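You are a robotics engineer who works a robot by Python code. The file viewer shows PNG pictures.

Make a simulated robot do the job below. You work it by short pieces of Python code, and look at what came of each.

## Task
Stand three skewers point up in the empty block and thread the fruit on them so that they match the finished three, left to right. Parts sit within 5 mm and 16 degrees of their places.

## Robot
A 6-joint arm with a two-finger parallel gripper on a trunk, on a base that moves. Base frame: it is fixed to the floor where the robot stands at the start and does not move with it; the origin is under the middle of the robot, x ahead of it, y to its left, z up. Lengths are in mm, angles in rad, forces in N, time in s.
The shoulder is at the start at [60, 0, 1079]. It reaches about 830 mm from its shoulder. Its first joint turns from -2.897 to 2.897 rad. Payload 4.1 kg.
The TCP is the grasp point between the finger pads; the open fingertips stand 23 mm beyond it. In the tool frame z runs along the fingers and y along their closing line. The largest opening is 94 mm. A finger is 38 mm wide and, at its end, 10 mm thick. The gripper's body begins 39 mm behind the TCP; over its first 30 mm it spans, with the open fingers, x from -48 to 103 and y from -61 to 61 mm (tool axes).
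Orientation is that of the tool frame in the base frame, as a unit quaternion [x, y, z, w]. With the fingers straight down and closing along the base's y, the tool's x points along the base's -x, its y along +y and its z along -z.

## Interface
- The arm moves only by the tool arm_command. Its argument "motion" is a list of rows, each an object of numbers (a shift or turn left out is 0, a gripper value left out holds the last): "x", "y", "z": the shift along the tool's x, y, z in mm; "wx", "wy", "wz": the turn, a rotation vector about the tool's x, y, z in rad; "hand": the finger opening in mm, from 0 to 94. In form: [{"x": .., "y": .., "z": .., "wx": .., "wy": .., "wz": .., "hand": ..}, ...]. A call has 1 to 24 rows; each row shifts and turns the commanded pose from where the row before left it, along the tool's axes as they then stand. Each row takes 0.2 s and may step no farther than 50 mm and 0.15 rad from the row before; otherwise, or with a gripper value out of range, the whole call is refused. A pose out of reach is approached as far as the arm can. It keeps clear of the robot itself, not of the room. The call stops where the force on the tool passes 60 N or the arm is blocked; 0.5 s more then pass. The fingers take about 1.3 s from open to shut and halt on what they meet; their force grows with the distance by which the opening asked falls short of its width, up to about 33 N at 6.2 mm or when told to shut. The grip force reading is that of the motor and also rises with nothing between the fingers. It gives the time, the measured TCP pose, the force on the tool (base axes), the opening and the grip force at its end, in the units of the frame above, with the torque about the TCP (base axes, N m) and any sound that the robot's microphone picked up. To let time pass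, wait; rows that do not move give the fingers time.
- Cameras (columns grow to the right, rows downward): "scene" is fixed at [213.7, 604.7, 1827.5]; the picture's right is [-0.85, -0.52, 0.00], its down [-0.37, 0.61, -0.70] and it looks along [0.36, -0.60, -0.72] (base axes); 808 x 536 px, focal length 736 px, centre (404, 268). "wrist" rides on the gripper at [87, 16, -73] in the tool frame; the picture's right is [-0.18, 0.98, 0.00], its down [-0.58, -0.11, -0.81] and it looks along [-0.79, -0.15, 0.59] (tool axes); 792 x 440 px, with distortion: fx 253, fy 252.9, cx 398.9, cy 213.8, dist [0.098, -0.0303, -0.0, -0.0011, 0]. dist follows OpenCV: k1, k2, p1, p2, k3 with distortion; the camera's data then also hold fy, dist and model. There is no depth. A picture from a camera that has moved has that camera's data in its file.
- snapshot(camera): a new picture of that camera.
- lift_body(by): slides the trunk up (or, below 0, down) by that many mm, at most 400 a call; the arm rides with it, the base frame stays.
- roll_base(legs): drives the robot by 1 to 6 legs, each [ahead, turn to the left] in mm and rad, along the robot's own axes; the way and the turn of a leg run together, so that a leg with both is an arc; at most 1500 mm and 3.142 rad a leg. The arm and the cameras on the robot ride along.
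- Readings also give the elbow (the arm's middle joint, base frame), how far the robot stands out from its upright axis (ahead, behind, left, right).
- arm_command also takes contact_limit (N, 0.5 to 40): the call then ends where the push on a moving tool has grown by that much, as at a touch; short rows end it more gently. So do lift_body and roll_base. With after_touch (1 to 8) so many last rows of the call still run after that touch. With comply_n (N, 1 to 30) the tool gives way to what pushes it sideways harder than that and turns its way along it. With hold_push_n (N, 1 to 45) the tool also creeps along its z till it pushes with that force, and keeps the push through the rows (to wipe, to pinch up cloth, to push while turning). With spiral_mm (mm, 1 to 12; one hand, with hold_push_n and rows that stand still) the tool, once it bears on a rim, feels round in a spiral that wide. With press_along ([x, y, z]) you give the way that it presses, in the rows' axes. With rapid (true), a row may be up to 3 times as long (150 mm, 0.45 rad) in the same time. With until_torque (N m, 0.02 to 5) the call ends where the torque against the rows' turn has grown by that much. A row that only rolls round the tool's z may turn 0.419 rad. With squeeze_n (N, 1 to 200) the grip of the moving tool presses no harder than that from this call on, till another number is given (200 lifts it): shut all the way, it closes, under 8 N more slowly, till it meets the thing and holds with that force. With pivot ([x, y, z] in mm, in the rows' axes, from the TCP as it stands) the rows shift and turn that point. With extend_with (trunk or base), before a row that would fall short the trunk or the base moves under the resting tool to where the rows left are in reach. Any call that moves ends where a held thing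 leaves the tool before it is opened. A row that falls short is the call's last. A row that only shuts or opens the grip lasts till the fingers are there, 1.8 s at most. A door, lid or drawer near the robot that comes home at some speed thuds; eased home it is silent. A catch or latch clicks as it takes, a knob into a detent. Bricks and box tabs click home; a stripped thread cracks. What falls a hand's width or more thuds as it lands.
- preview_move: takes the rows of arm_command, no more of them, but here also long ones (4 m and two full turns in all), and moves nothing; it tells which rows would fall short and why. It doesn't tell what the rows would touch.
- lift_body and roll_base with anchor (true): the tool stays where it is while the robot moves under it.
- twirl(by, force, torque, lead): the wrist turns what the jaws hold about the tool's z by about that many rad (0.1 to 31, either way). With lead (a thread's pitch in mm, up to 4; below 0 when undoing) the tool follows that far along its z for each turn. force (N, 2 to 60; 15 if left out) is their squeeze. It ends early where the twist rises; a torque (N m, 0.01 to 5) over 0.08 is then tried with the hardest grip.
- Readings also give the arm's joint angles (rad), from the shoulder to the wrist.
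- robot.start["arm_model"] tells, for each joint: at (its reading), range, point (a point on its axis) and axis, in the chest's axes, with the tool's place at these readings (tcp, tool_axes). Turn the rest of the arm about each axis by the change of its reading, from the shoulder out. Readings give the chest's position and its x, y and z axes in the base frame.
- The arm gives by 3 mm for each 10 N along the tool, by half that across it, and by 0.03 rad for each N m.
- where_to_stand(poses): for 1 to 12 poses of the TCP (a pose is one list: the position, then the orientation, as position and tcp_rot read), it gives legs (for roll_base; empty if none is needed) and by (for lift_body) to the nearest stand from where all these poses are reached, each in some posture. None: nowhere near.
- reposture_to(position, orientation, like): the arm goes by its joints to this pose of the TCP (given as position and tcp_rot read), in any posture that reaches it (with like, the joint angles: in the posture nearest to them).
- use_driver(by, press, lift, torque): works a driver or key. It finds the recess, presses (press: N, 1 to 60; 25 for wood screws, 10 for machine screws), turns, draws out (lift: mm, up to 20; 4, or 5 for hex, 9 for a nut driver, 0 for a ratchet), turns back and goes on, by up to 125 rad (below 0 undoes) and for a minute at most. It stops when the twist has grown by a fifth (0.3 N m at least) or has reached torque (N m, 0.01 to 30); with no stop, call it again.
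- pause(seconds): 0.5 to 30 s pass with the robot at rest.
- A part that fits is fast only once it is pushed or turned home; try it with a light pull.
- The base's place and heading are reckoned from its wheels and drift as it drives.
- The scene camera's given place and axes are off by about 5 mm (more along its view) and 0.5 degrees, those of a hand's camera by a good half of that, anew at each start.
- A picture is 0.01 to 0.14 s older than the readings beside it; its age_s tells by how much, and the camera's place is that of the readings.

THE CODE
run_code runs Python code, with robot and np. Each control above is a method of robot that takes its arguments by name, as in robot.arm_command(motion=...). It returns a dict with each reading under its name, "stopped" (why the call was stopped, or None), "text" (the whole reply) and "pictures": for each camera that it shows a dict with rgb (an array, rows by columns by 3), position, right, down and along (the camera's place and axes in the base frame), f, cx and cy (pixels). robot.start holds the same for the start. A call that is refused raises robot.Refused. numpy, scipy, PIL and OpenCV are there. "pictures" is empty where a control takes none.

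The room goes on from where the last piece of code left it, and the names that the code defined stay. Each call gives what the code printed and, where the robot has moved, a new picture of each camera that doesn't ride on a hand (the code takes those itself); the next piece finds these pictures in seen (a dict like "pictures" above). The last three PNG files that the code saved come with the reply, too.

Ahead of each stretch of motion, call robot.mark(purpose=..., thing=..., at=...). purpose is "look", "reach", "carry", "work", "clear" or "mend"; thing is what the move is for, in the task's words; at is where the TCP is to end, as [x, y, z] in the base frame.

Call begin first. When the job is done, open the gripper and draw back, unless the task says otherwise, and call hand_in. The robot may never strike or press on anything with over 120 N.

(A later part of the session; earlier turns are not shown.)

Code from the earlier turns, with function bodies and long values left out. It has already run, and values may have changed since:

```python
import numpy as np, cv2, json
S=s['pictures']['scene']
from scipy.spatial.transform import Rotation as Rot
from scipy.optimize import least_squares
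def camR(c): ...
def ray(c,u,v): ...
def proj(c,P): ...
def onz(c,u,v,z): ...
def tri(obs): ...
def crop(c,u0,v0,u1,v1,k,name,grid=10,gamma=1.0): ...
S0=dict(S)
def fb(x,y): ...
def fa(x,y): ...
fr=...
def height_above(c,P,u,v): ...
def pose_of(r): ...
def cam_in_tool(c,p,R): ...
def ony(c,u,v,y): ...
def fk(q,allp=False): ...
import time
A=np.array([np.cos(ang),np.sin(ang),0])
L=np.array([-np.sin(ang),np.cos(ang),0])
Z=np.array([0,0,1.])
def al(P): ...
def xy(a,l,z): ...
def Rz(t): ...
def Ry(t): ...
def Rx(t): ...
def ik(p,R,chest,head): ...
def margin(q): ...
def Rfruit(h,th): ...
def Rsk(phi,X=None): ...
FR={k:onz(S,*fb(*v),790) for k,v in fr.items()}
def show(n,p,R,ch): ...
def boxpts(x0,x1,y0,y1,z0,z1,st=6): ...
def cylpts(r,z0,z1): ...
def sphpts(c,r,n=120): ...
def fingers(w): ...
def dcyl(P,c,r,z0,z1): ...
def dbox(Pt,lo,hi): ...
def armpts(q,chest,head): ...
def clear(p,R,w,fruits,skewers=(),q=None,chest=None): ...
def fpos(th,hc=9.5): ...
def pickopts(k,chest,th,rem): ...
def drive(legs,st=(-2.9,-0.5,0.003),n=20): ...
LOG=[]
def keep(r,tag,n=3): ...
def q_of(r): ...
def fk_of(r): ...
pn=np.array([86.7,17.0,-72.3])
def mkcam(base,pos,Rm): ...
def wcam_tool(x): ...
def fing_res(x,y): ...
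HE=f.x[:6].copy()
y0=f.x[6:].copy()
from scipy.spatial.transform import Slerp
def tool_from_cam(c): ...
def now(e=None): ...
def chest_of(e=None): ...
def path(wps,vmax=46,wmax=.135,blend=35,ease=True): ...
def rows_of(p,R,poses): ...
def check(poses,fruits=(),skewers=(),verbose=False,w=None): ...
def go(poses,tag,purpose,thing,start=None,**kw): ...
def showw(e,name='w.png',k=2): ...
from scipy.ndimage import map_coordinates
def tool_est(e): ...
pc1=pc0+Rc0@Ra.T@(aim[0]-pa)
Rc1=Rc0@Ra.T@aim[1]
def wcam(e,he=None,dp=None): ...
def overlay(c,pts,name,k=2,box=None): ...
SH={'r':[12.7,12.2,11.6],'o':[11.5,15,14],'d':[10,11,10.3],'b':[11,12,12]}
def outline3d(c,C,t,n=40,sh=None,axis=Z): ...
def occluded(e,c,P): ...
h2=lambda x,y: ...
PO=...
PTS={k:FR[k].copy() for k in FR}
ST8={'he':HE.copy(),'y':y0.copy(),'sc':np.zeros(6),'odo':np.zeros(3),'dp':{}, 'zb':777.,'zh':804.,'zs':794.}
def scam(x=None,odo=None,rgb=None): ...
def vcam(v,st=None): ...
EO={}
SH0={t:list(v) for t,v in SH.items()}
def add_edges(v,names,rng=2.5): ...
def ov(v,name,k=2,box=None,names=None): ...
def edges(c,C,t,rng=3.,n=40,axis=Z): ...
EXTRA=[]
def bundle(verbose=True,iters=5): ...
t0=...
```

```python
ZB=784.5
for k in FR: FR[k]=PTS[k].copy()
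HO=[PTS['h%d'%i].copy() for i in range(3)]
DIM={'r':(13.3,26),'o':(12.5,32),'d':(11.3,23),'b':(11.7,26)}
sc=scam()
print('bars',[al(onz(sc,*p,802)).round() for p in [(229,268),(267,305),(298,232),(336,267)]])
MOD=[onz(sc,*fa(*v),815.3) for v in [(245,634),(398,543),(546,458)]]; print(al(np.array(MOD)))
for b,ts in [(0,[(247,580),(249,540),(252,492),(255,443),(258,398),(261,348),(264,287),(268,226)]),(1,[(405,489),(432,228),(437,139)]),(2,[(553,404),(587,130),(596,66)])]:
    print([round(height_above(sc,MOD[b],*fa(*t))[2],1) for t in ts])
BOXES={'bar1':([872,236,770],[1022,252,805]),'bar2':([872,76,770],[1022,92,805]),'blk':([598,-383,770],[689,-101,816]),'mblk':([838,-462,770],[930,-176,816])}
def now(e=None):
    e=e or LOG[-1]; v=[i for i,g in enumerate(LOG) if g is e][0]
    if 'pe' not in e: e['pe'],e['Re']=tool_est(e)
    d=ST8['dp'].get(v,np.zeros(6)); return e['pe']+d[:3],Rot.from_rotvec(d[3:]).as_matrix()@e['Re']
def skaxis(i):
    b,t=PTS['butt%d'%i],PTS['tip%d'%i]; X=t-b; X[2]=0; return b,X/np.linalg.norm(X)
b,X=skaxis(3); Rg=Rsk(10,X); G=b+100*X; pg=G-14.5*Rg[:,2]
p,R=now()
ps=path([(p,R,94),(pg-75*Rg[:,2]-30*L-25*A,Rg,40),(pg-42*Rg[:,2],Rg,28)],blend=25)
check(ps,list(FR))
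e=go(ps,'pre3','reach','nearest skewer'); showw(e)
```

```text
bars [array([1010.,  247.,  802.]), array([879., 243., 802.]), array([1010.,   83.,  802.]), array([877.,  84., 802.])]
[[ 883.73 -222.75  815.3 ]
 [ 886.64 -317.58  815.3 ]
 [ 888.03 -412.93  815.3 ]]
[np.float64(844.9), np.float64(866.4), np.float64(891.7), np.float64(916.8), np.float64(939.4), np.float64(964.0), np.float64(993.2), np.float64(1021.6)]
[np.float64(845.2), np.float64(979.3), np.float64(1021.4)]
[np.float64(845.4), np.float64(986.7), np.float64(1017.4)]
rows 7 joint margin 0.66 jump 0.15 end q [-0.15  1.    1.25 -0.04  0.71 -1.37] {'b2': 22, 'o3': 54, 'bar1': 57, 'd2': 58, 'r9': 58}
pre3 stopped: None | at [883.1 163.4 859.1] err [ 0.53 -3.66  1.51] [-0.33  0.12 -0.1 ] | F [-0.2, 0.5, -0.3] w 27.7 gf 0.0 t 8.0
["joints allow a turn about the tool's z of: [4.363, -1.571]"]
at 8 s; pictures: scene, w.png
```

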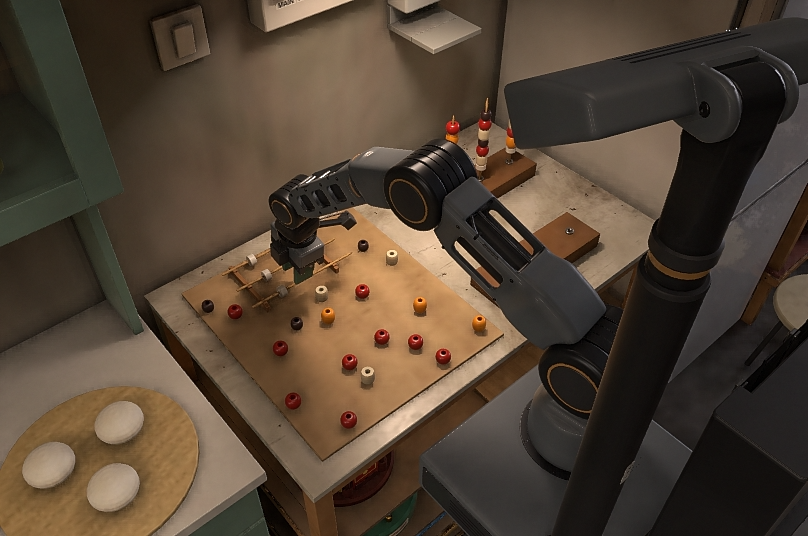

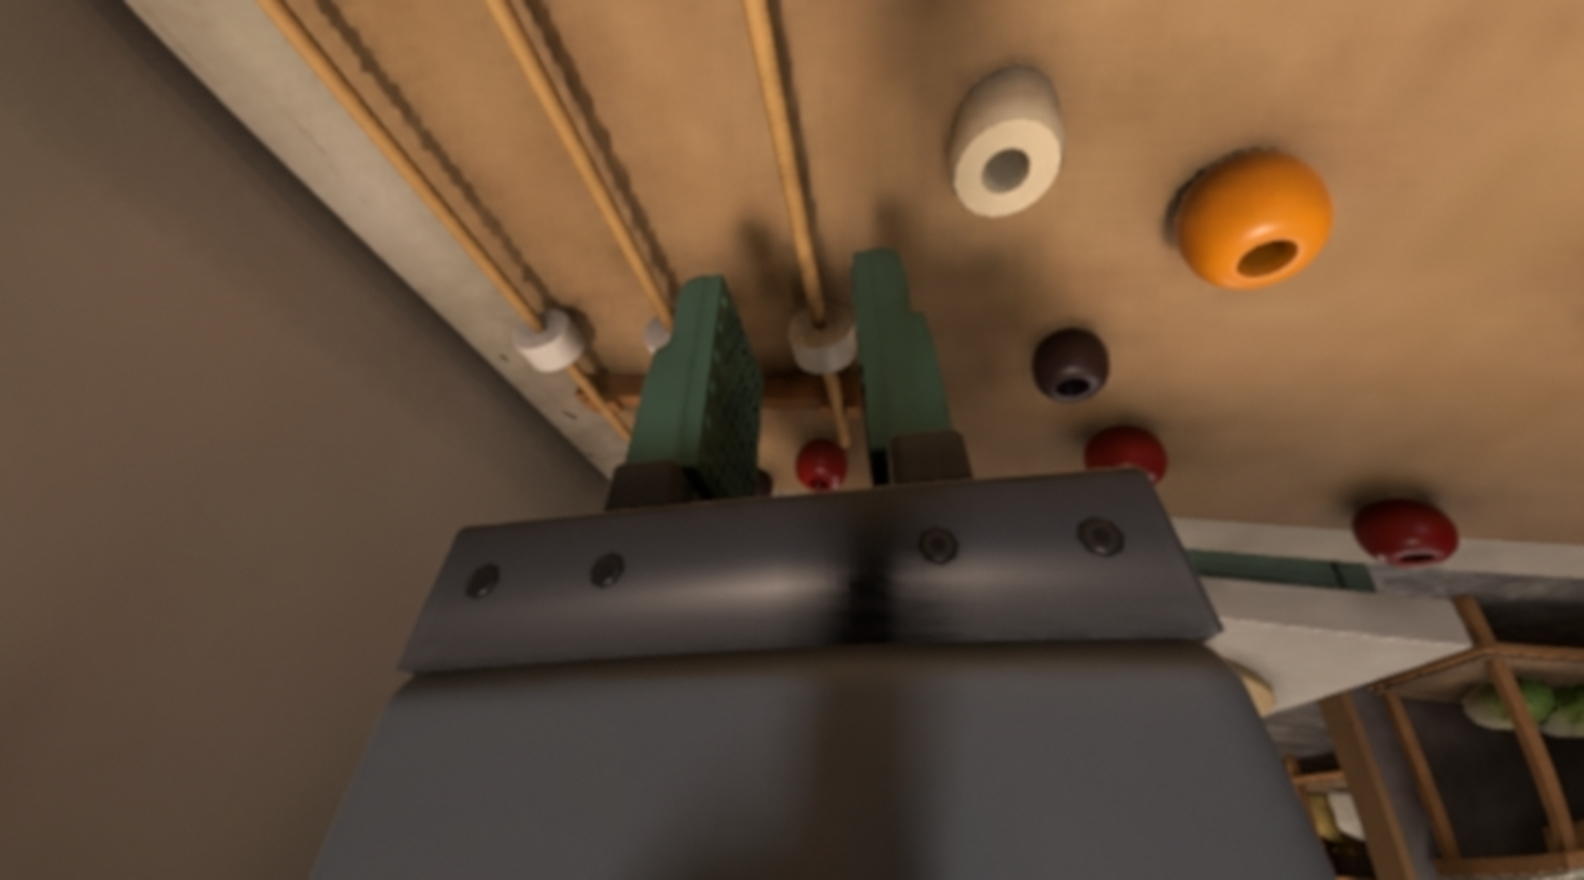

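```python
e=LOG[3]; e['pe'],e['Re']=tool_est(e)
pa,Ra=now(LOG[2]); pc2=pc1+Rc1@Ra.T@(e['aim'][0]-pa); Rc2=Rc1@Ra.T@e['aim'][1]
for n,(p,R) in {'cam':tool_from_cam(e['wrist']),'tcp':(e['p'],e['R']),'fk':fk_of(e['r']),'cmd':(pc2,Rc2)}.items():
    print(n,al(p-e['pe']),np.degrees(al(Rot.from_matrix(R@e['Re'].T).as_rotvec())))
def shaft_pts(c,P0,P1,n=12,rad=2.4,rng=4):
    "centres of a bright thin rod near the segment P0-P1"
    out=[]; im=c['rgb'].astype(float)
    for t in np.linspace(0,1,n):
        P=P0+(P1-P0)*t; uv=proj(c,P); d=proj(c,P+(P1-P0)*.01)-uv; d/=np.linalg.norm(d); nr=np.array([d[1],-d[0]])
        hw=rad*c['f']/((P-c['position'])@c['along']); ss=np.arange(-hw-rng-3,hw+rng+3,.2)
        if not (6<uv[0]<im.shape[1]-6 and 4<uv[1]<im.shape[0]-4): continue
        pr=np.mean([np.stack([map_coordinates(im[...,k],(uv+ss[:,None]*nr+j*d)[:,::-1].T,order=1,mode='nearest') for k in range(3)],1) for j in (-2,-1,0,1,2)],0)
        out.append((t,uv,nr,ss,pr,hw))
    return out
import matplotlib; matplotlib.use('Agg'); import matplotlib.pyplot as plt
c=vcam(3); fig,ax=plt.subplots(3,4,figsize=(16,9))
for j,i in enumerate((3,2,1)):
    b,X=skaxis(i)
    for a_,(t,uv,nr,ss,pr,hw) in zip(ax[j],shaft_pts(c,b+85*X,b+160*X,4)):
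        a_.plot(ss,pr[:,0]/pr[:,0].max(),'r'); a_.plot(ss,(pr[:,0]-pr[:,2])/(pr[:,0]+pr[:,2])*2,'b'); a_.axvline(-hw);a_.axvline(hw); a_.set_title(str(uv))
plt.tight_layout(); plt.savefig('b.png',dpi=80); plt.close()
ov(3,'a.png',3,(220,0,700,260))
```

```text
cam [ 1.57 -0.18 -0.25] [-0.01 -0.   -0.  ]
tcp [ 0.    0.61 -0.22] [ 0.03 -0.05  0.07]
fk [-1.57 -0.42  0.47] [-0.02  0.05 -0.06]
cmd [-1.12  0.65  0.17] [ 0.22 -0.23 -0.22]
Traceback (most recent call last):
  File "code18", line 16, in <module>
    import matplotlib; matplotlib.use('Agg'); import matplotlib.pyplot as plt
    ^^^^^^^^^^^^^^^^^
ModuleNotFoundError: No module named 'matplotlib'
at 8 s; pictures: none, as the robot has not moved
```

```python
CMD=(pc2,Rc2)
c=vcam(3)
for i in (3,2,1):
    b,X=skaxis(i)
    for (t,uv,nr,ss,pr,hw) in shaft_pts(c,b+85*X,b+160*X,3):
        print(i,uv.round(1),round(hw,1),'R',pr[::5,0].round().astype(int).tolist()); print('    c',((pr[::5,0]-pr[::5,2])/(pr[::5,0]+pr[::5,2])*100).round().astype(int).tolist())
ov(3,'a.png',3,(220,0,700,260))
crop(c,340,0,470,250,5,'b.png')
```

```text
3 [406.6 145.6] 3.8 R [57, 55, 53, 50, 48, 48, 52, 63, 78, 90, 98, 101, 100, 95, 85, 69, 52, 42, 41, 41, 42, 46]
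    c [41, 42, 43, 44, 45, 48, 51, 50, 46, 45, 44, 44, 45, 45, 47, 51, 59, 61, 58, 56, 56, 55]
3 [394.9  86. ] 4.6 R [151, 142, 124, 101, 84, 77, 78, 87, 108, 134, 153, 165, 172, 175, 175, 168, 158, 151, 153, 158, 160, 160, 161, 162]
    c [35, 35, 35, 38, 40, 41, 43, 46, 46, 44, 43, 43, 43, 43, 43, 44, 44, 43, 39, 36, 36, 36, 36, 36]
2 [328.  149.8] 3.4 R [67, 67, 71, 80, 92, 101, 106, 110, 122, 138, 152, 158, 157, 153, 150, 151, 152, 151, 151, 151, 151]
    c [39, 42, 42, 40, 37, 37, 40, 44, 45, 44, 43, 43, 43, 43, 41, 38, 36, 36, 36, 36, 36]
2 [299.6  96.8] 4.1 R [88, 96, 108, 121, 131, 133, 126, 124, 136, 156, 171, 181, 186, 185, 177, 166, 158, 155, 154, 154, 154, 155, 156]
    c [41, 40, 38, 37, 36, 36, 41, 46, 47, 44, 43, 43, 43, 42, 43, 42, 40, 37, 36, 36, 36, 36, 36]
2 [254.4  12.6] 5.2 R [109, 131, 146, 151, 152, 144, 128, 118, 127, 146, 163, 176, 188, 196, 199, 195, 185, 173, 165, 162, 161, 160, 160, 160, 160]
    c [37, 35, 35, 35, 35, 36, 41, 48, 48, 46, 44, 43, 42, 41, 41, 41, 42, 42, 40, 38, 36, 36, 36, 36, 36]
1 [260.  151.4] 3.2 R [105, 118, 125, 127, 129, 129, 125, 114, 110, 125, 146, 161, 167, 164, 156, 149, 144, 143, 141, 141, 140]
    c [38, 36, 36, 36, 37, 36, 37, 42, 48, 46, 44, 42, 41, 38, 33, 27, 23, 21, 20, 20, 21]
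1 [219.2 102.3] 3.8 R [147, 150, 150, 150, 149, 147, 138, 122, 113, 124, 146, 164, 175, 179, 176, 171, 166, 164, 163, 162, 162, 162]
    c [36, 37, 37, 37, 37, 36, 37, 43, 50, 49, 45, 44, 43, 42, 39, 34, 27, 22, 19, 18, 18, 18]
1 [158.2  28.4] 4.6 R [154, 155, 155, 155, 155, 152, 140, 119, 111, 125, 145, 162, 176, 186, 191, 192, 186, 177, 171, 168, 167, 166, 167, 167]
    c [36, 36, 36, 36, 35, 35, 36, 43, 50, 48, 46, 44, 42, 42, 41, 40, 38, 34, 27, 22, 19, 18, 18, 18]
at 8 s; pictures: a.png, b.png
```

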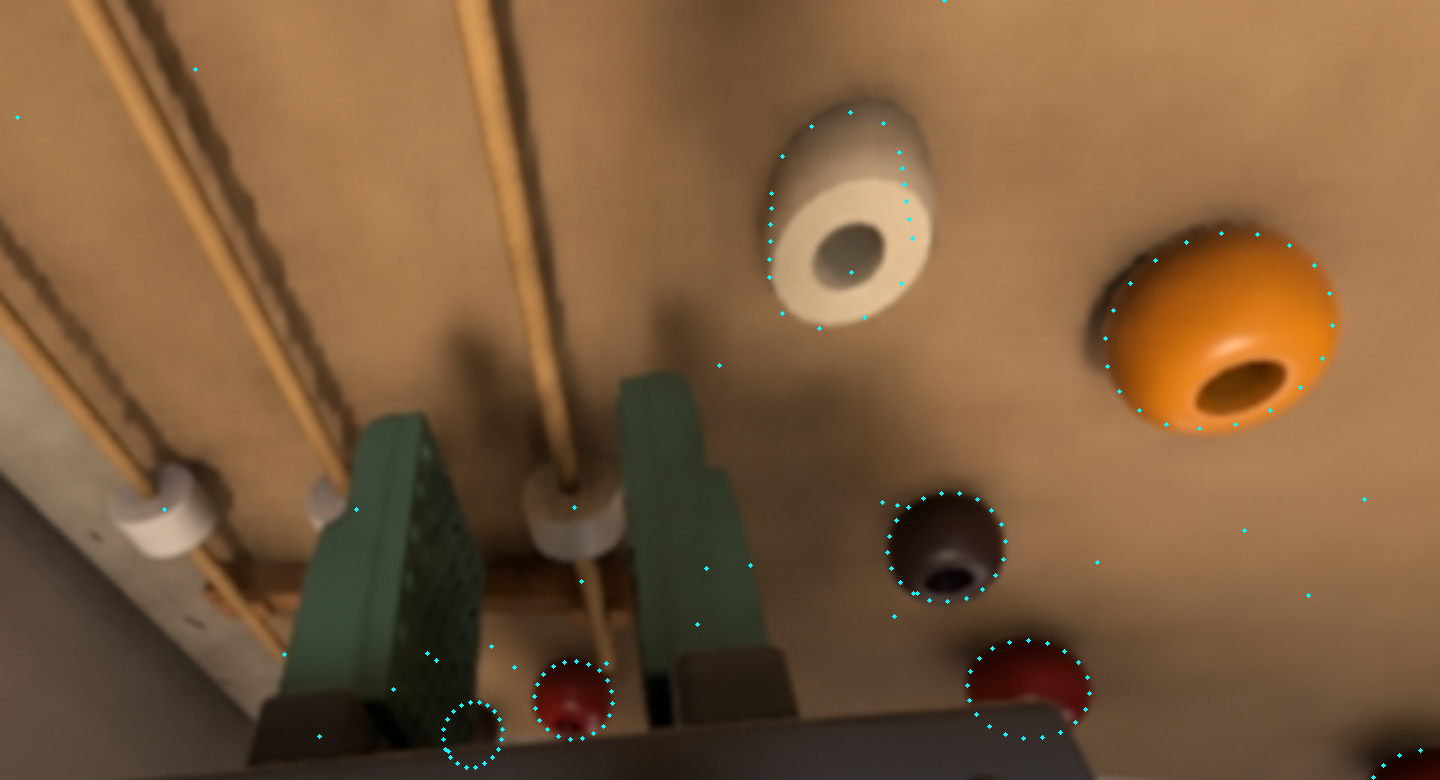

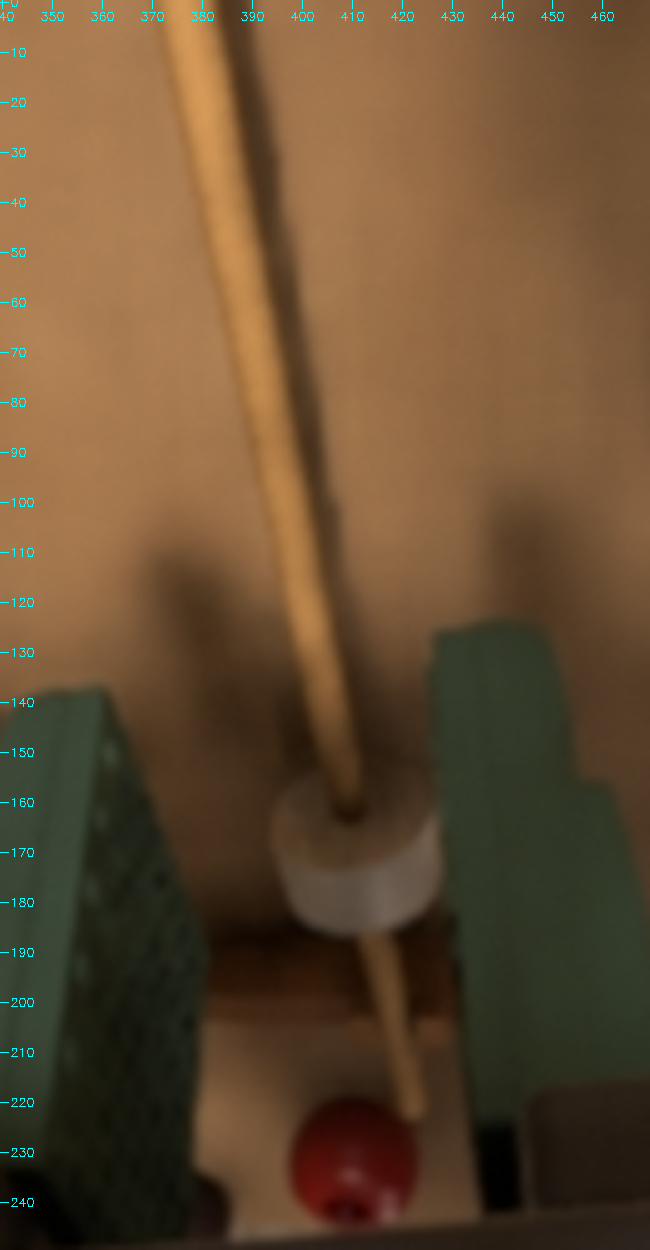

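```python
def shaft_obs(v,P0,P1,n=8):
    c=vcam(v); out=[]
    for (t,uv,nr,ss,pr,hw) in shaft_pts(c,P0,P1,n,2.6,3):
        ch=(pr[:,0]-pr[:,2])/(pr[:,0]+pr[:,2]); g=np.gradient(np.convolve(np.pad(ch,3,'edge'),np.ones(7)/7,'valid'))
        def pk(m,sg):
            gg=np.where(m,sg*g,0); j=np.argmax(gg); lo,hi=max(0,j-5),j+6; w=np.maximum(gg[lo:hi]-.4*gg[j],0); return (w@ss[lo:hi])/max(w.sum(),1e-9),gg[j]
        a,ga=pk(np.abs(ss+hw)<3.2,1); b,gb=pk(np.abs(ss-hw)<3.2,-1)
        if min(ga,gb)>.003 and abs((b-a)/2-hw)<1.3: out.append((uv+nr*(a+b)/2,(b-a)/2/hw*2.6))
    return out
def line_res(c,P0,P1,uvs):
    n=np.cross(P0-c['position'],P1-c['position']); n/=np.linalg.norm(n)
    return np.array([(camR(c).T@d)@n for d in uvs])*c['f']
def add_shaft(v,i,s0,s1):
    b,X=skaxis(i); ob=shaft_obs(v,b+s0*X,b+s1*X); c=vcam(v); ds=[camR(c)@ray(c,*u) for u,_ in ob]
    print('shaft',i,'view',v,len(ob),'radius',np.mean([r for _,r in ob]).round(2),'res',line_res(c,b,PTS['tip%d'%i],ds).round(1))
    if ds: EXTRA.append((['he',('dp',v),('P','butt%d'%i),('P','tip%d'%i)],lambda V,cam:line_res(cam(v),V['P','butt%d'%i],V['P','tip%d'%i],ds)/.7))
def add_top(v,k,u_,v_,s=.5):
    EXTRA.append(((['sc','odo'] if v=='S' else ['he',('dp',v)])+[('P',k),('sh',k[0])],lambda V,cam:(proj(cam(v),V['P',k]+Z*V['sh',k[0]][2])-[u_,v_])/s))
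for i in (1,2,3): add_shaft(3,i,85,160)
c3=lambda x,y:(220+(x+.5)/3-.5,(y+.5)/3-.5)
for k in [k for k in EO if k[1][0]=='b']: EO.pop(k)
SH['b']=[11.6,12.5,12.5]; SH0['b']=[11.6,12.5,12.5]
add_top(3,'b2',*c3(849,256)); add_top(2,'b3',130+391.5/3-.5,120.5/3-.5); add_top(2,'b2',130+617.5/3-.5,569.5/3-.5); add_top(2,'b1',130+1111.5/3-.5,614.5/3-.5,.8)
add_top('S','b2',210+1002.5/9-.5,215+668.5/9-.5,.3); add_top('S','b3',*fb(887.5,234),.3); add_top('S','b1',*fb(791,705.5),.3)
PO+=[(3,'b2',*c3(850,215),2.),(3,'butt3',421.9,222.3,.8),(3,'col3',410.7,169.5,1.),(3,'col1',*c3(164,511),1.)]
add_edges(3,['o3','d2','r1','r2'],3); bundle(False); add_edges(3,['o3','d2','r1','r2'],2.5); bundle()
print({k:al(v).round(1).tolist() for k,v in PTS.items() if k not in FR})
def go(poses,tag,purpose,thing,comp=0.,**kw):
    "poses are aims for the commanded pose; comp blends in the present tracking error"
    global CMD
    p,R=now(); dp=(CMD[0]-p)*comp; dR=Rot.from_rotvec(Rot.from_matrix(CMD[1]@R.T).as_rotvec()*comp).as_matrix()
    ps=[(P+dp,dR@Q,h) for P,Q,h in poses]; rows=rows_of(*CMD,ps)
    robot.mark(purpose=purpose,thing=thing,at=[round(float(v),1) for v in poses[-1][0]])
    r=robot.arm_command(motion=rows,**kw); e=keep(r,tag); e['aim']=poses[-1]; p,R=now(e)
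    CMD=(ps[-1][0],ps[-1][1]) if not r['stopped'] else (p,R); e['cmd']=CMD
    print(len(LOG)-1,tag,'stopped:',r['stopped'],'| at',al(p).round(1),'err',al(p-poses[-1][0]).round(2),np.degrees(al(Rot.from_matrix(R@poses[-1][1].T).as_rotvec())).round(2),'vs cmd',al(p-CMD[0]).round(2),'| F',al(r['force']).round(1),'w',r['grip_width'],'gf',r['grasp_force'],'t',r['t'])
    extra=[l for l in r['text'].split('\n') if l.split(':')[0] not in ('t','position','tcp_rot','force','moment','grip_width','grasp_force','joint angles','elbow','trunk travel left (down, up)','robot x, y, heading','stands out','chest position','chest axes',"joints allow a turn about the tool's z of")]
    if extra: print(extra)
    return e
b,X=skaxis(3); Rg=Rsk(10,X); G=b+100*X; pg=G-14.5*Rg[:,2]
p,R=now(); ps=path([(p,R,28),(pg,Rg,22)],vmax=18); check(ps,list(FR))
e=go(ps,'at3','reach','nearest skewer',comp=1.); showw(e)
```

```text
shaft 1 view 3 8 radius 2.76 res [-0.4 -0.5 -0.4 -0.4 -0.4 -0.4 -0.5 -0.4]
shaft 2 view 3 8 radius 2.93 res [ 0.2  0.  -0.3 -0.1 -0.1 -0.2 -0.1 -0.1]
shaft 3 view 3 5 radius 3.17 res [-0.3  0.1 -0.1 -0.3 -0.4]
it 1 he [ 85.29  15.4  -71.88] [ 0.11 -0.3  -0.06] sd [0.25 0.19 1.13] [0.06 0.07 0.09] 
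sc [-2.76  4.32  4.47] [-0.59 -0.02  0.15] odo [3.44 1.57] 0.02 zb 784.5 zh 815.7 zs 802.9 [1.31 1.47 1.37] pad [ 17.95  22.06 -27.89]
{'r': [13.3, 13.3, 13.0], 'o': [12.6, 17.4, 16.4], 'd': [11.3, 12.7, 11.5], 'b': [11.6, 12.9, 12.9]}
{0: [0.02, -0.02, 0.1, -0.01, 0.0, -0.01], 1: [0.11, 0.97, -0.02, -0.01, 0.05, -0.02], 2: [-0.1, -0.99, 0.02, -0.02, 0.02, 0.06], 3: [-0.02, -0.0, -0.12, 0.07, -0.04, 0.02]}
bad [] edge rms 0.46
{'h0': [644.6, -147.4, 815.7], 'h1': [644.5, -243.1, 815.7], 'h2': [644.5, -339.1, 815.7], 'c2': [599.0, -103.5, 813.8], 'c3': [599.0, -380.6, 814.8], 'c4': [688.0, -382.4, 814.6], 'c1': [687.6, -101.9, 814.3], 'bd3': [555.8, -60.5, 784.4], 'bd4': [558.3, 348.1, 784.5], 'bd2': [1023.8, -61.4, 784.5], 'tip1': [1001.2, 33.5, 802.9], 'tip2': [946.5, 33.8, 802.9], 'tip3': [890.6, 34.1, 802.9], 'col1': [1002.6, 200.5, 802.9], 'col2': [947.9, 200.7, 803.0], 'col3': [892.8, 201.7, 803.0], 'butt1': [1002.6, 267.3, 802.9], 'butt2': [948.3, 267.6, 802.9], 'butt3': [893.3, 267.1, 803.0]}
rows 4 joint margin 0.95 jump 0.04 end q [-0.15  1.11  1.18 -0.05  0.68 -1.37] {'b2': 10, 'd2': 48, 'o3': 49, 'bar1': 50, 'bar2': 55}
4 at3 stopped: None | at [889.1 168.7 818.3] err [-0.51  1.48  1.  ] [-0.13 -0.08 -0.12] vs cmd [0.6  0.82 0.71] | F [0.3 0.5 1.6] w 22.6 gf 0.0 t 9.2
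at 9 s; pictures: scene, w.png
```

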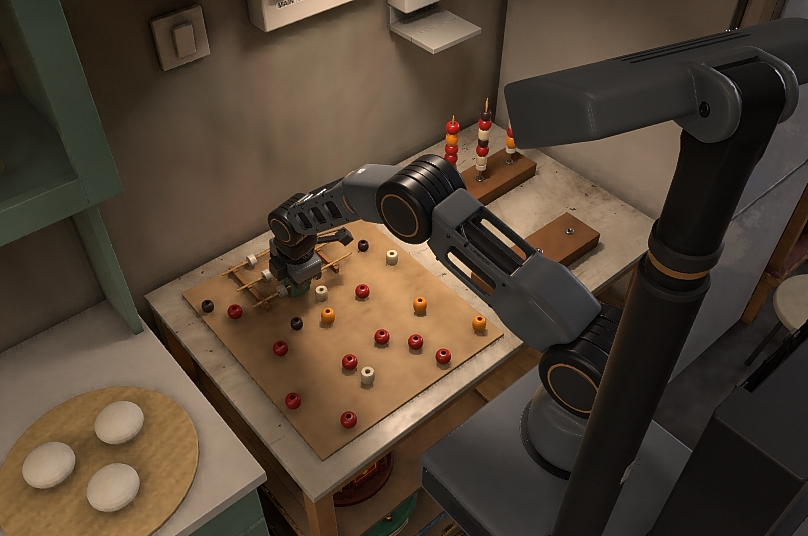

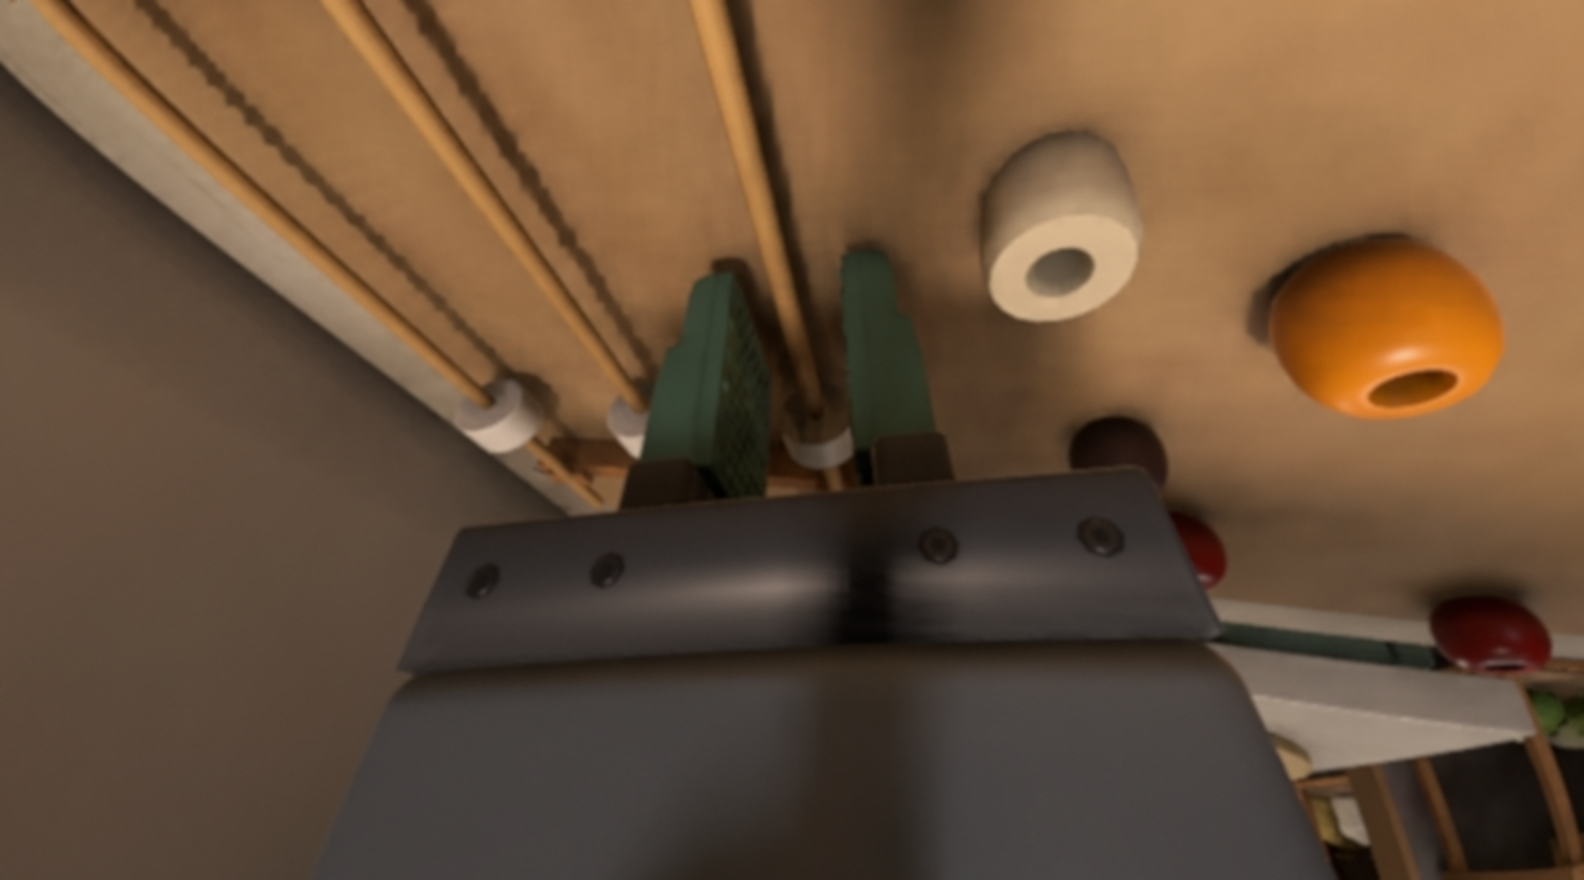

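```python
ST8['dp'][4]=np.zeros(6)
for i in (1,2,3): add_shaft(4,i,85,150)
add_top(4,'b2',*h2(1060,272)); PO+=[(4,'col1',*h2(498,416),1.2)]
add_edges(4,['o3'],3.5); bundle(False); add_edges(4,['o3'],2.5); bundle()
p,R=now(); 
for k in ('butt3','col3','tip3'): print(k,R.T@(PTS[k]-p))
print('lowest finger',(fingers(22.6)@R.T+p)[:,2].min()-ST8['zb'])
```

```text
shaft 1 view 4 8 radius 2.63 res [-0.8 -0.9 -0.8 -0.8 -0.9 -0.9 -0.9 -0.9]
shaft 2 view 4 8 radius 2.79 res [-0.7 -1.  -1.  -1.  -1.  -1.1 -1.1 -1.1]
shaft 3 view 4 1 radius 3.0 res [-1.]
it 0 he [ 85.28  15.46 -71.95] [ 0.12 -0.31 -0.03] sd [0.25 0.19 1.13] [0.05 0.07 0.08] 
sc [-2.12  3.98  4.34] [-0.59 -0.02  0.12] odo [3.64 1.73] 0.01 zb 784.8 zh 816.1 zs 803.4 [1.26 1.43 1.3 ] pad [ 17.94  21.97 -27.97]
{'r': [13.3, 13.3, 13.0], 'o': [12.6, 17.4, 16.4], 'd': [11.3, 12.7, 11.5], 'b': [11.6, 13.0, 13.0]}
{0: [0.02, -0.01, 0.12, -0.01, 0.0, -0.01], 1: [0.16, 1.04, 0.05, -0.01, 0.04, -0.02], 2: [-0.04, -1.16, 0.12, -0.02, 0.02, 0.06], 3: [0.01, -0.2, -0.04, 0.06, -0.05, 0.02], 4: [-0.14, 0.22, -0.3, 0.01, 0.01, -0.0]}
bad [] edge rms 0.47
butt3 [-97.98  -0.59  14.67]
col3 [-32.55  -0.95  14.91]
tip3 [135.01  -0.72  15.33]
lowest finger 6.754789597951117
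at 9 s; pictures: none, as the robot has not moved
```

```python
def rowsgo(rows,tag,purpose,thing,**kw):
    global CMD
    p,R=CMD
    for w in rows:
        p=p+R@np.array([w.get(k,0) for k in 'xyz'],float); R=R@Rot.from_rotvec([w.get(k,0) for k in('wx','wy','wz')]).as_matrix()
    robot.mark(purpose=purpose,thing=thing,at=[round(float(v),1) for v in p])
    r=robot.arm_command(motion=rows,**kw); e=keep(r,tag); pe,Re=now(e)
    CMD=(p,R) if not r['stopped'] else (pe,Re); e['cmd']=CMD
    print(len(LOG)-1,tag,'stopped:',r['stopped'],'| at',al(pe).round(1),'vs cmd',al(pe-p).round(2),'| F',al(r['force']).round(1),'w',r['grip_width'],'gf',r['grasp_force'],'t',r['t'])
    extra=[l for l in r['text'].split('\n') if l.split(':')[0] not in ('t','position','tcp_rot','force','moment','grip_width','grasp_force','joint angles','elbow','trunk travel left (down, up)','robot x, y, heading','stands out','chest position','chest axes',"joints allow a turn about the tool's z of")]
    if extra: print(extra)
    return e
e=rowsgo([{'y':-0.7,'hand':14},{'hand':0}],'grip3','reach','nearest skewer'); showw(e)
```

```text
5 grip3 stopped: None | at [889.4 168.2 817.6] vs cmd [ 0.23  0.35 -0.15] | F [-1.   0.3 -0.3] w 3.8 gf 33.0 t 10.3
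at 10 s; pictures: scene, w.png
```

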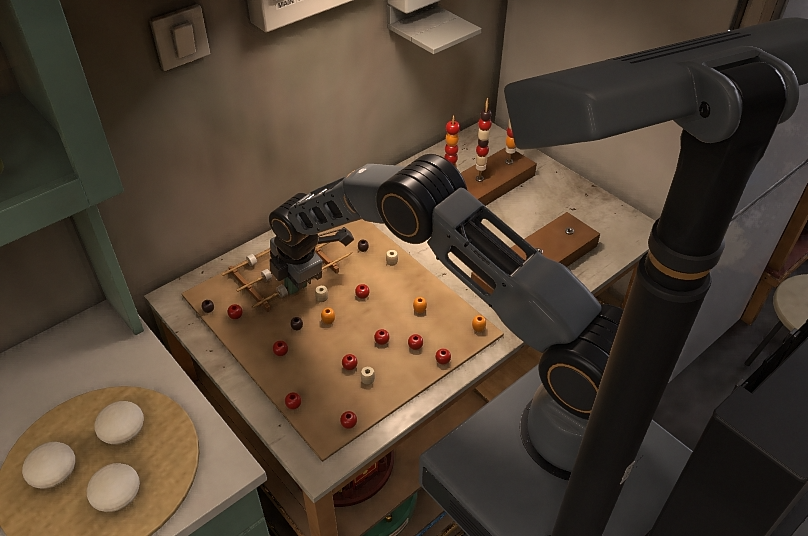

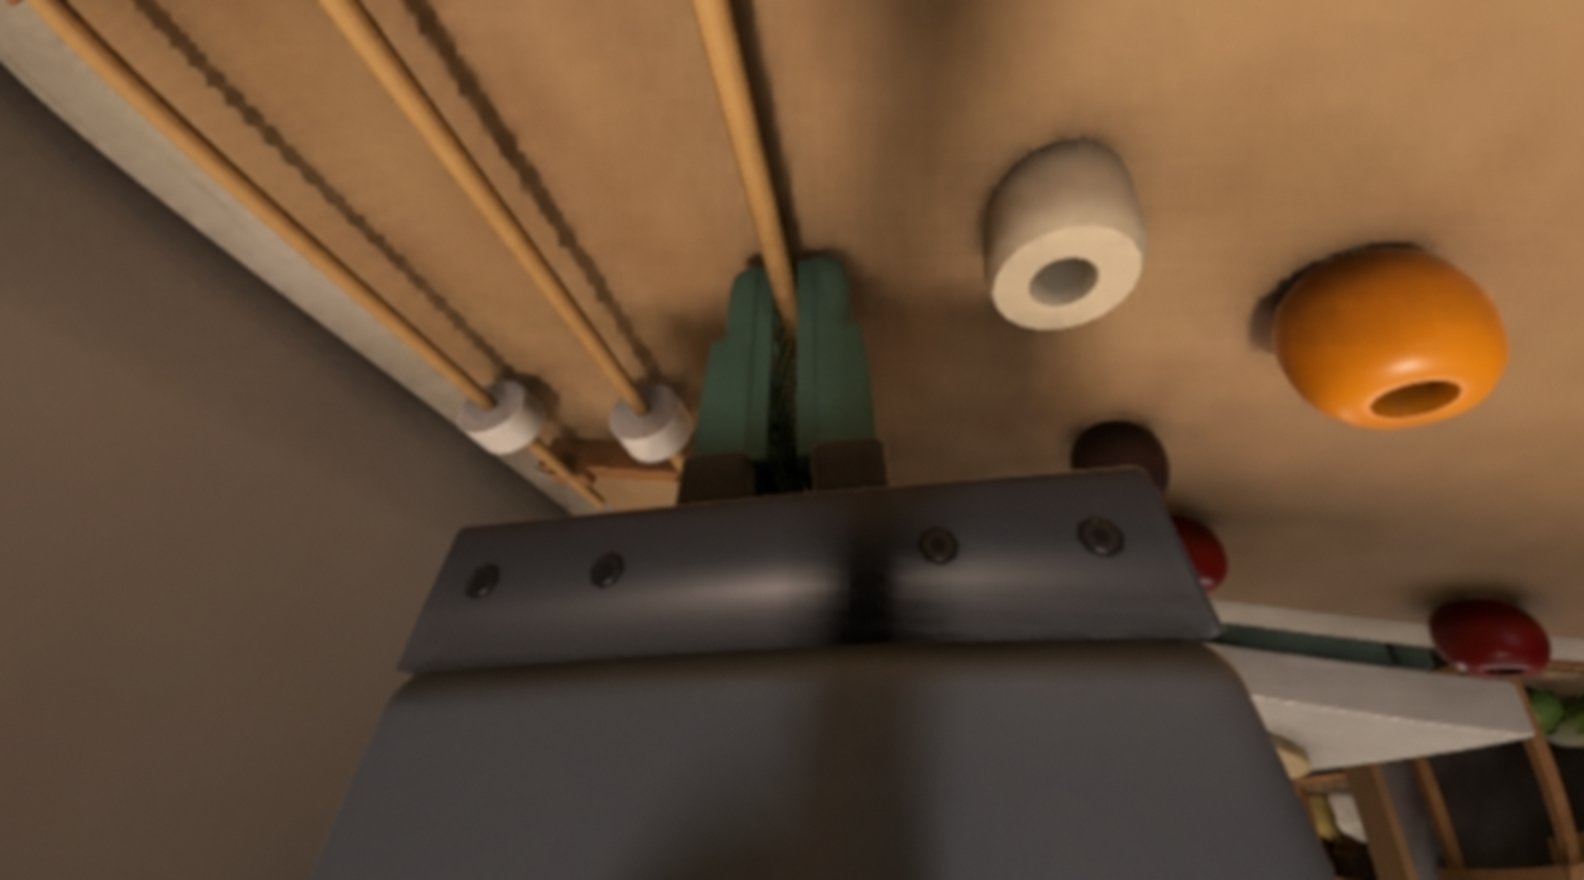

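```python
for v in (3,4,5):
    g=LOG[v]; print(v,g['r']['joint angles'],g['r']['chest position'],g['r']['moment'],np.degrees(al(Rot.from_matrix(g['Re']@CMD[1].T).as_rotvec())))
ST8['dp'][5]=np.zeros(6)
for i in (1,2): add_shaft(5,i,85,150)
add_top(5,'b2',*h2(1063.5,281)); PO+=[(5,'col1',*h2(501,417),1.2),(5,'col2',*h2(651,424),1.2)]
add_edges(5,['o3'],3.5); bundle(False); add_edges(5,['o3'],2.5); bundle()
p,R=now(); 
for k in ('butt3','col3','tip3'): print(k,R.T@(PTS[k]-p))
ov(5,'a.png',2)
```

```text
3 [-0.147, 0.995, 0.0, 1.26, -0.052, 0.719, -1.368] [245.3, 2.0, 1079.1] [0.01, -0.01, 0.02] [-0.48  0.34  0.08]
4 [-0.154, 1.101, 0.0, 1.19, -0.051, 0.677, -1.361] [245.3, 2.0, 1079.0] [0.02, 0.04, -0.04] [-0.28  0.13  0.12]
5 [-0.15, 1.101, 0.0, 1.194, -0.04, 0.67, -1.374] [245.4, 2.0, 1079.0] [-0.04, 0.01, 0.07] [ 0.12 -0.03  0.23]
shaft 1 view 5 8 radius 2.64 res [-0.2 -0.4 -0.2 -0.3 -0.2 -0.2 -0.2 -0.2]
shaft 2 view 5 8 radius 2.82 res [-0.2 -0.4 -0.5 -0.4 -0.3 -0.4 -0.3 -0.3]
it 0 he [ 85.3   15.46 -71.98] [ 0.12 -0.32 -0.03] sd [0.25 0.19 1.13] [0.05 0.07 0.08] 
sc [-1.99  3.86  4.64] [-0.59 -0.01  0.12] odo [3.69 1.76] 0.01 zb 785.0 zh 816.2 zs 803.6 [1.24 1.41 1.27] pad [ 17.95  21.93 -28.01]
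{'r': [13.3, 13.3, 13.0], 'o': [12.7, 17.4, 16.4], 'd': [11.3, 12.7, 11.5], 'b': [11.6, 13.0, 13.0]}
{0: [0.02, -0.01, 0.14, -0.01, -0.0, -0.01], 1: [0.2, 1.11, 0.1, -0.01, 0.04, -0.02], 2: [-0.02, -1.09, 0.19, -0.01, 0.02, 0.07], 3: [0.02, -0.1, 0.03, 0.07, -0.04, 0.01], 4: [-0.13, 0.31, -0.21, 0.01, 0.02, -0.01], 5: [-0.06, -0.21, -0.29, -0.02, -0.03, 0.01]}
bad [] edge rms 0.48
butt3 [-98.81  -0.19  14.32]
col3 [-33.37  -0.49  14.11]
tip3 [134.17  -0.11  13.36]
at 10 s; pictures: a.png
```

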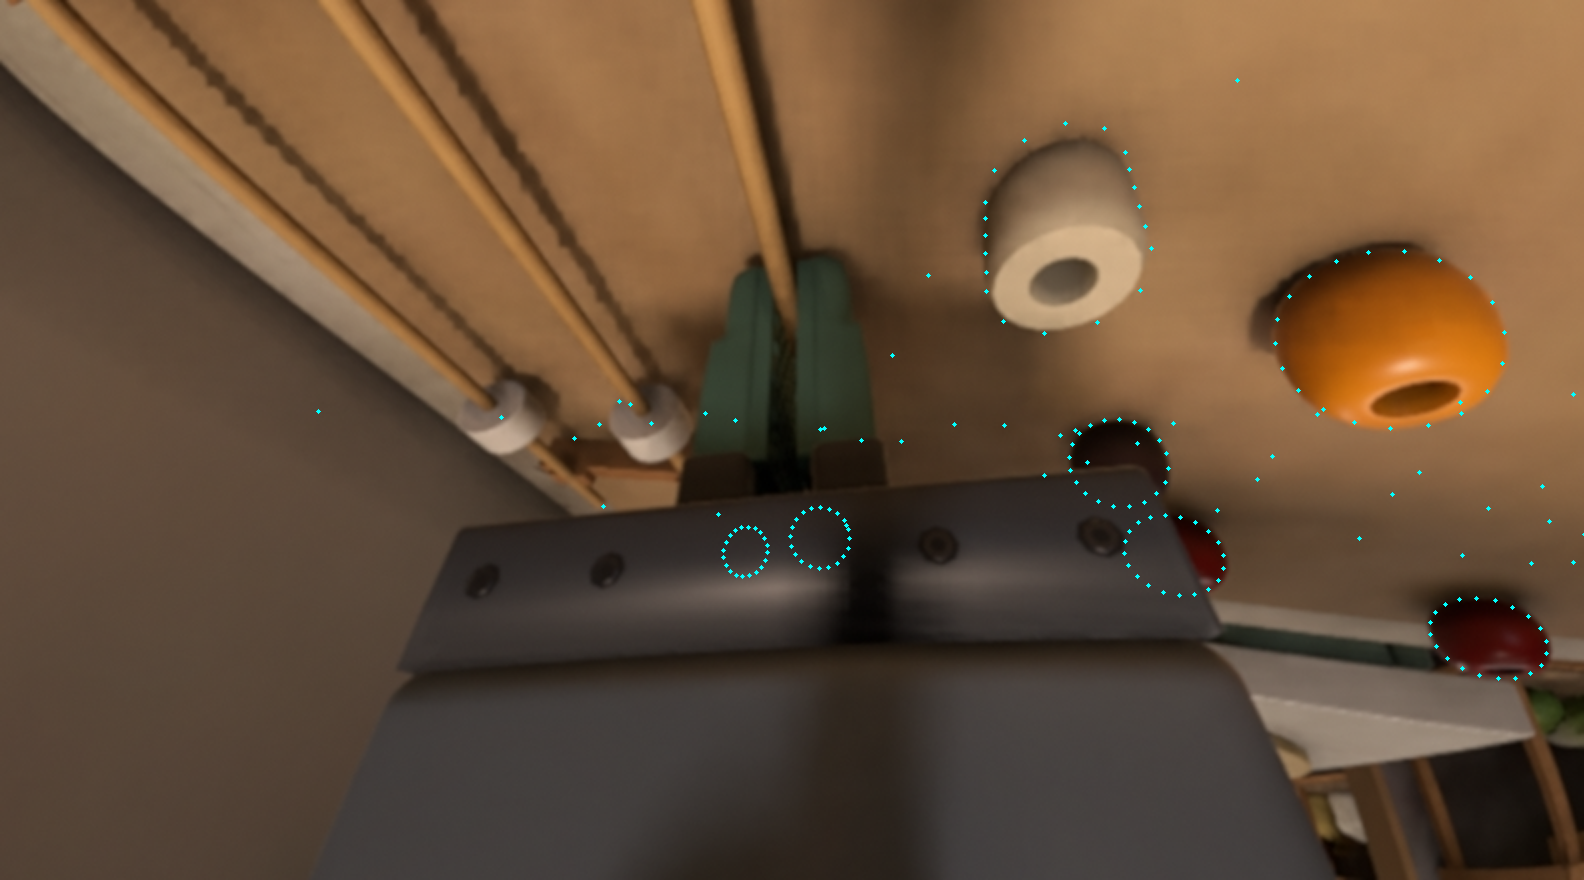

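```python
ZB=ST8['zb']
for k in FR: FR[k]=PTS[k].copy()
HO=[PTS['h%d'%i].copy() for i in range(3)]
BUTT=np.array([-98.8,0,14.5])
def skcheck(poses,others=()):
    w={}
    for P,Q,_ in poses[2:]:
        Pp=np.array([BUTT+[s,0,0] for s in range(0,235,6)])@Q.T+P
        d={k:dcyl(Pp,FR[k],DIM[k[0]][0],ZB,ZB+DIM[k[0]][1]) for k in FR}; d.update({k:dbox(al(Pp),*b) for k,b in BOXES.items()})
        d.update({'mod%d'%i:dcyl(Pp,m,13,800,1025) for i,m in enumerate(MOD)}); d.update({'sk%d'%i:dcyl(Pp,HO[i],11,800,1025) for i in others})
        for k,v in d.items(): w[k]=min(w.get(k,1e9),v)
    print('skewer clearance',{k:round(v) for k,v in sorted(w.items(),key=lambda t:t[1])[:4]})
def carry_sk(i,h,others=()):
    p,R=CMD; Ri=Rfruit(h,90); Hh=Ri[:,2]; pin=HO[i]-Ri@BUTT
    look=pin+Z*38-55*Hh-42*Ri[:,1]
    Rm=Slerp([0,1],Rot.from_matrix([R,Ri]))(.18).as_matrix()
    ps=path([(p,R,0),(p+Z*42,R,0),(p+Z*105+(look-p)*[.15,.15,0],Rm,0),(look,Ri,0)],blend=25)
    check(ps,list(FR),others); skcheck(ps,others); print(robot.preview_move(motion=rows_of(*CMD,ps))['text'])
    return ps
ps=carry_sk(2,-78); check(ps,verbose=True)
```

```text
rows 14 joint margin 0.52 jump 0.20 end q [ 0.46  0.82  2.04 -2.22  1.4  -0.22] {'b2': 29, 'bar1': 50, 'bar2': 58, 'o3': 64, 'd2': 66}
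skewer clearance {'blk': 35, 'r9': 52, 'b2': 59, 'b3': 61}
every row is in reach
[889. 168. 840.] [-0.15  1.06  1.21 -0.04  0.7  -1.37] bar1 50
[881. 151. 876.] [-0.15  0.96  1.28 -0.14  0.74 -1.31] bar2 62
[866. 122. 905.] [-0.14  0.86  1.38 -0.32  0.78 -1.22] bar2 80
[849.  89. 923.] [-0.12  0.78  1.48 -0.5   0.8  -1.13] bar2 93
[830.  52. 927.] [-0.1   0.74  1.58 -0.69  0.79 -1.02] bar2 100
[812.  15. 930.] [-0.06  0.7   1.68 -0.89  0.8  -0.9 ] bar2 122
[793. -22. 933.] [-0.03  0.68  1.77 -1.09  0.83 -0.78] bar2 147
[774. -59. 936.] [ 0.02  0.67  1.85 -1.29  0.87 -0.66] blk 125
[755. -96. 939.] [ 0.08  0.67  1.92 -1.48  0.93 -0.55] blk 112
[ 737. -133.  942.] [ 0.14  0.68  1.98 -1.66  1.01 -0.45] blk 101
[ 718. -170.  945.] [ 0.22  0.7   2.02 -1.83  1.11 -0.36] blk 95
[ 699. -207.  948.] [ 0.31  0.74  2.05 -1.99  1.22 -0.29] blk 92
[ 680. -244.  952.] [ 0.41  0.79  2.05 -2.14  1.34 -0.24] blk 88
[ 671. -262.  953.] [ 0.46  0.82  2.04 -2.22  1.4  -0.22] blk 76
rows 14 joint margin 0.52 jump 0.20 end q [ 0.46  0.82  2.04 -2.22  1.4  -0.22] {'bar1': 50, 'bar2': 58, 'blk': 76, 'mblk': 137, 'mod0': 142}
at 10 s; pictures: scene
```

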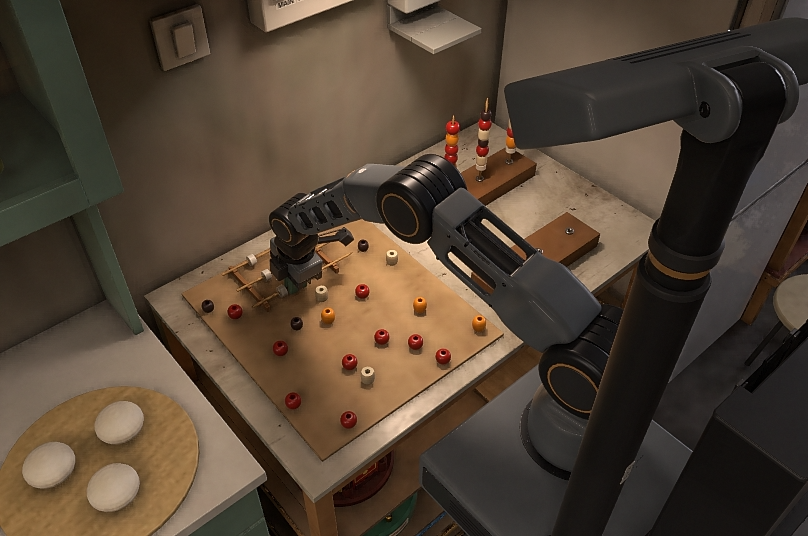

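```python
e=go(ps,'look_h2','carry','nearest skewer'); showw(e)
ov(6,'a.png',4,(300,100,560,260),['h0','h1','h2','c3','c4'])
```

```text
6 look_h2 stopped: None | at [ 671.5 -258.7  951.7] err [ 0.5  3.5 -1.3] [-0.08 -0.02 -0.16] vs cmd [ 0.5  3.5 -1.3] | F [-0.2  0.   0. ] w 3.8 gf 33.2 t 13.6
at 14 s; pictures: scene, w.png, a.png
```

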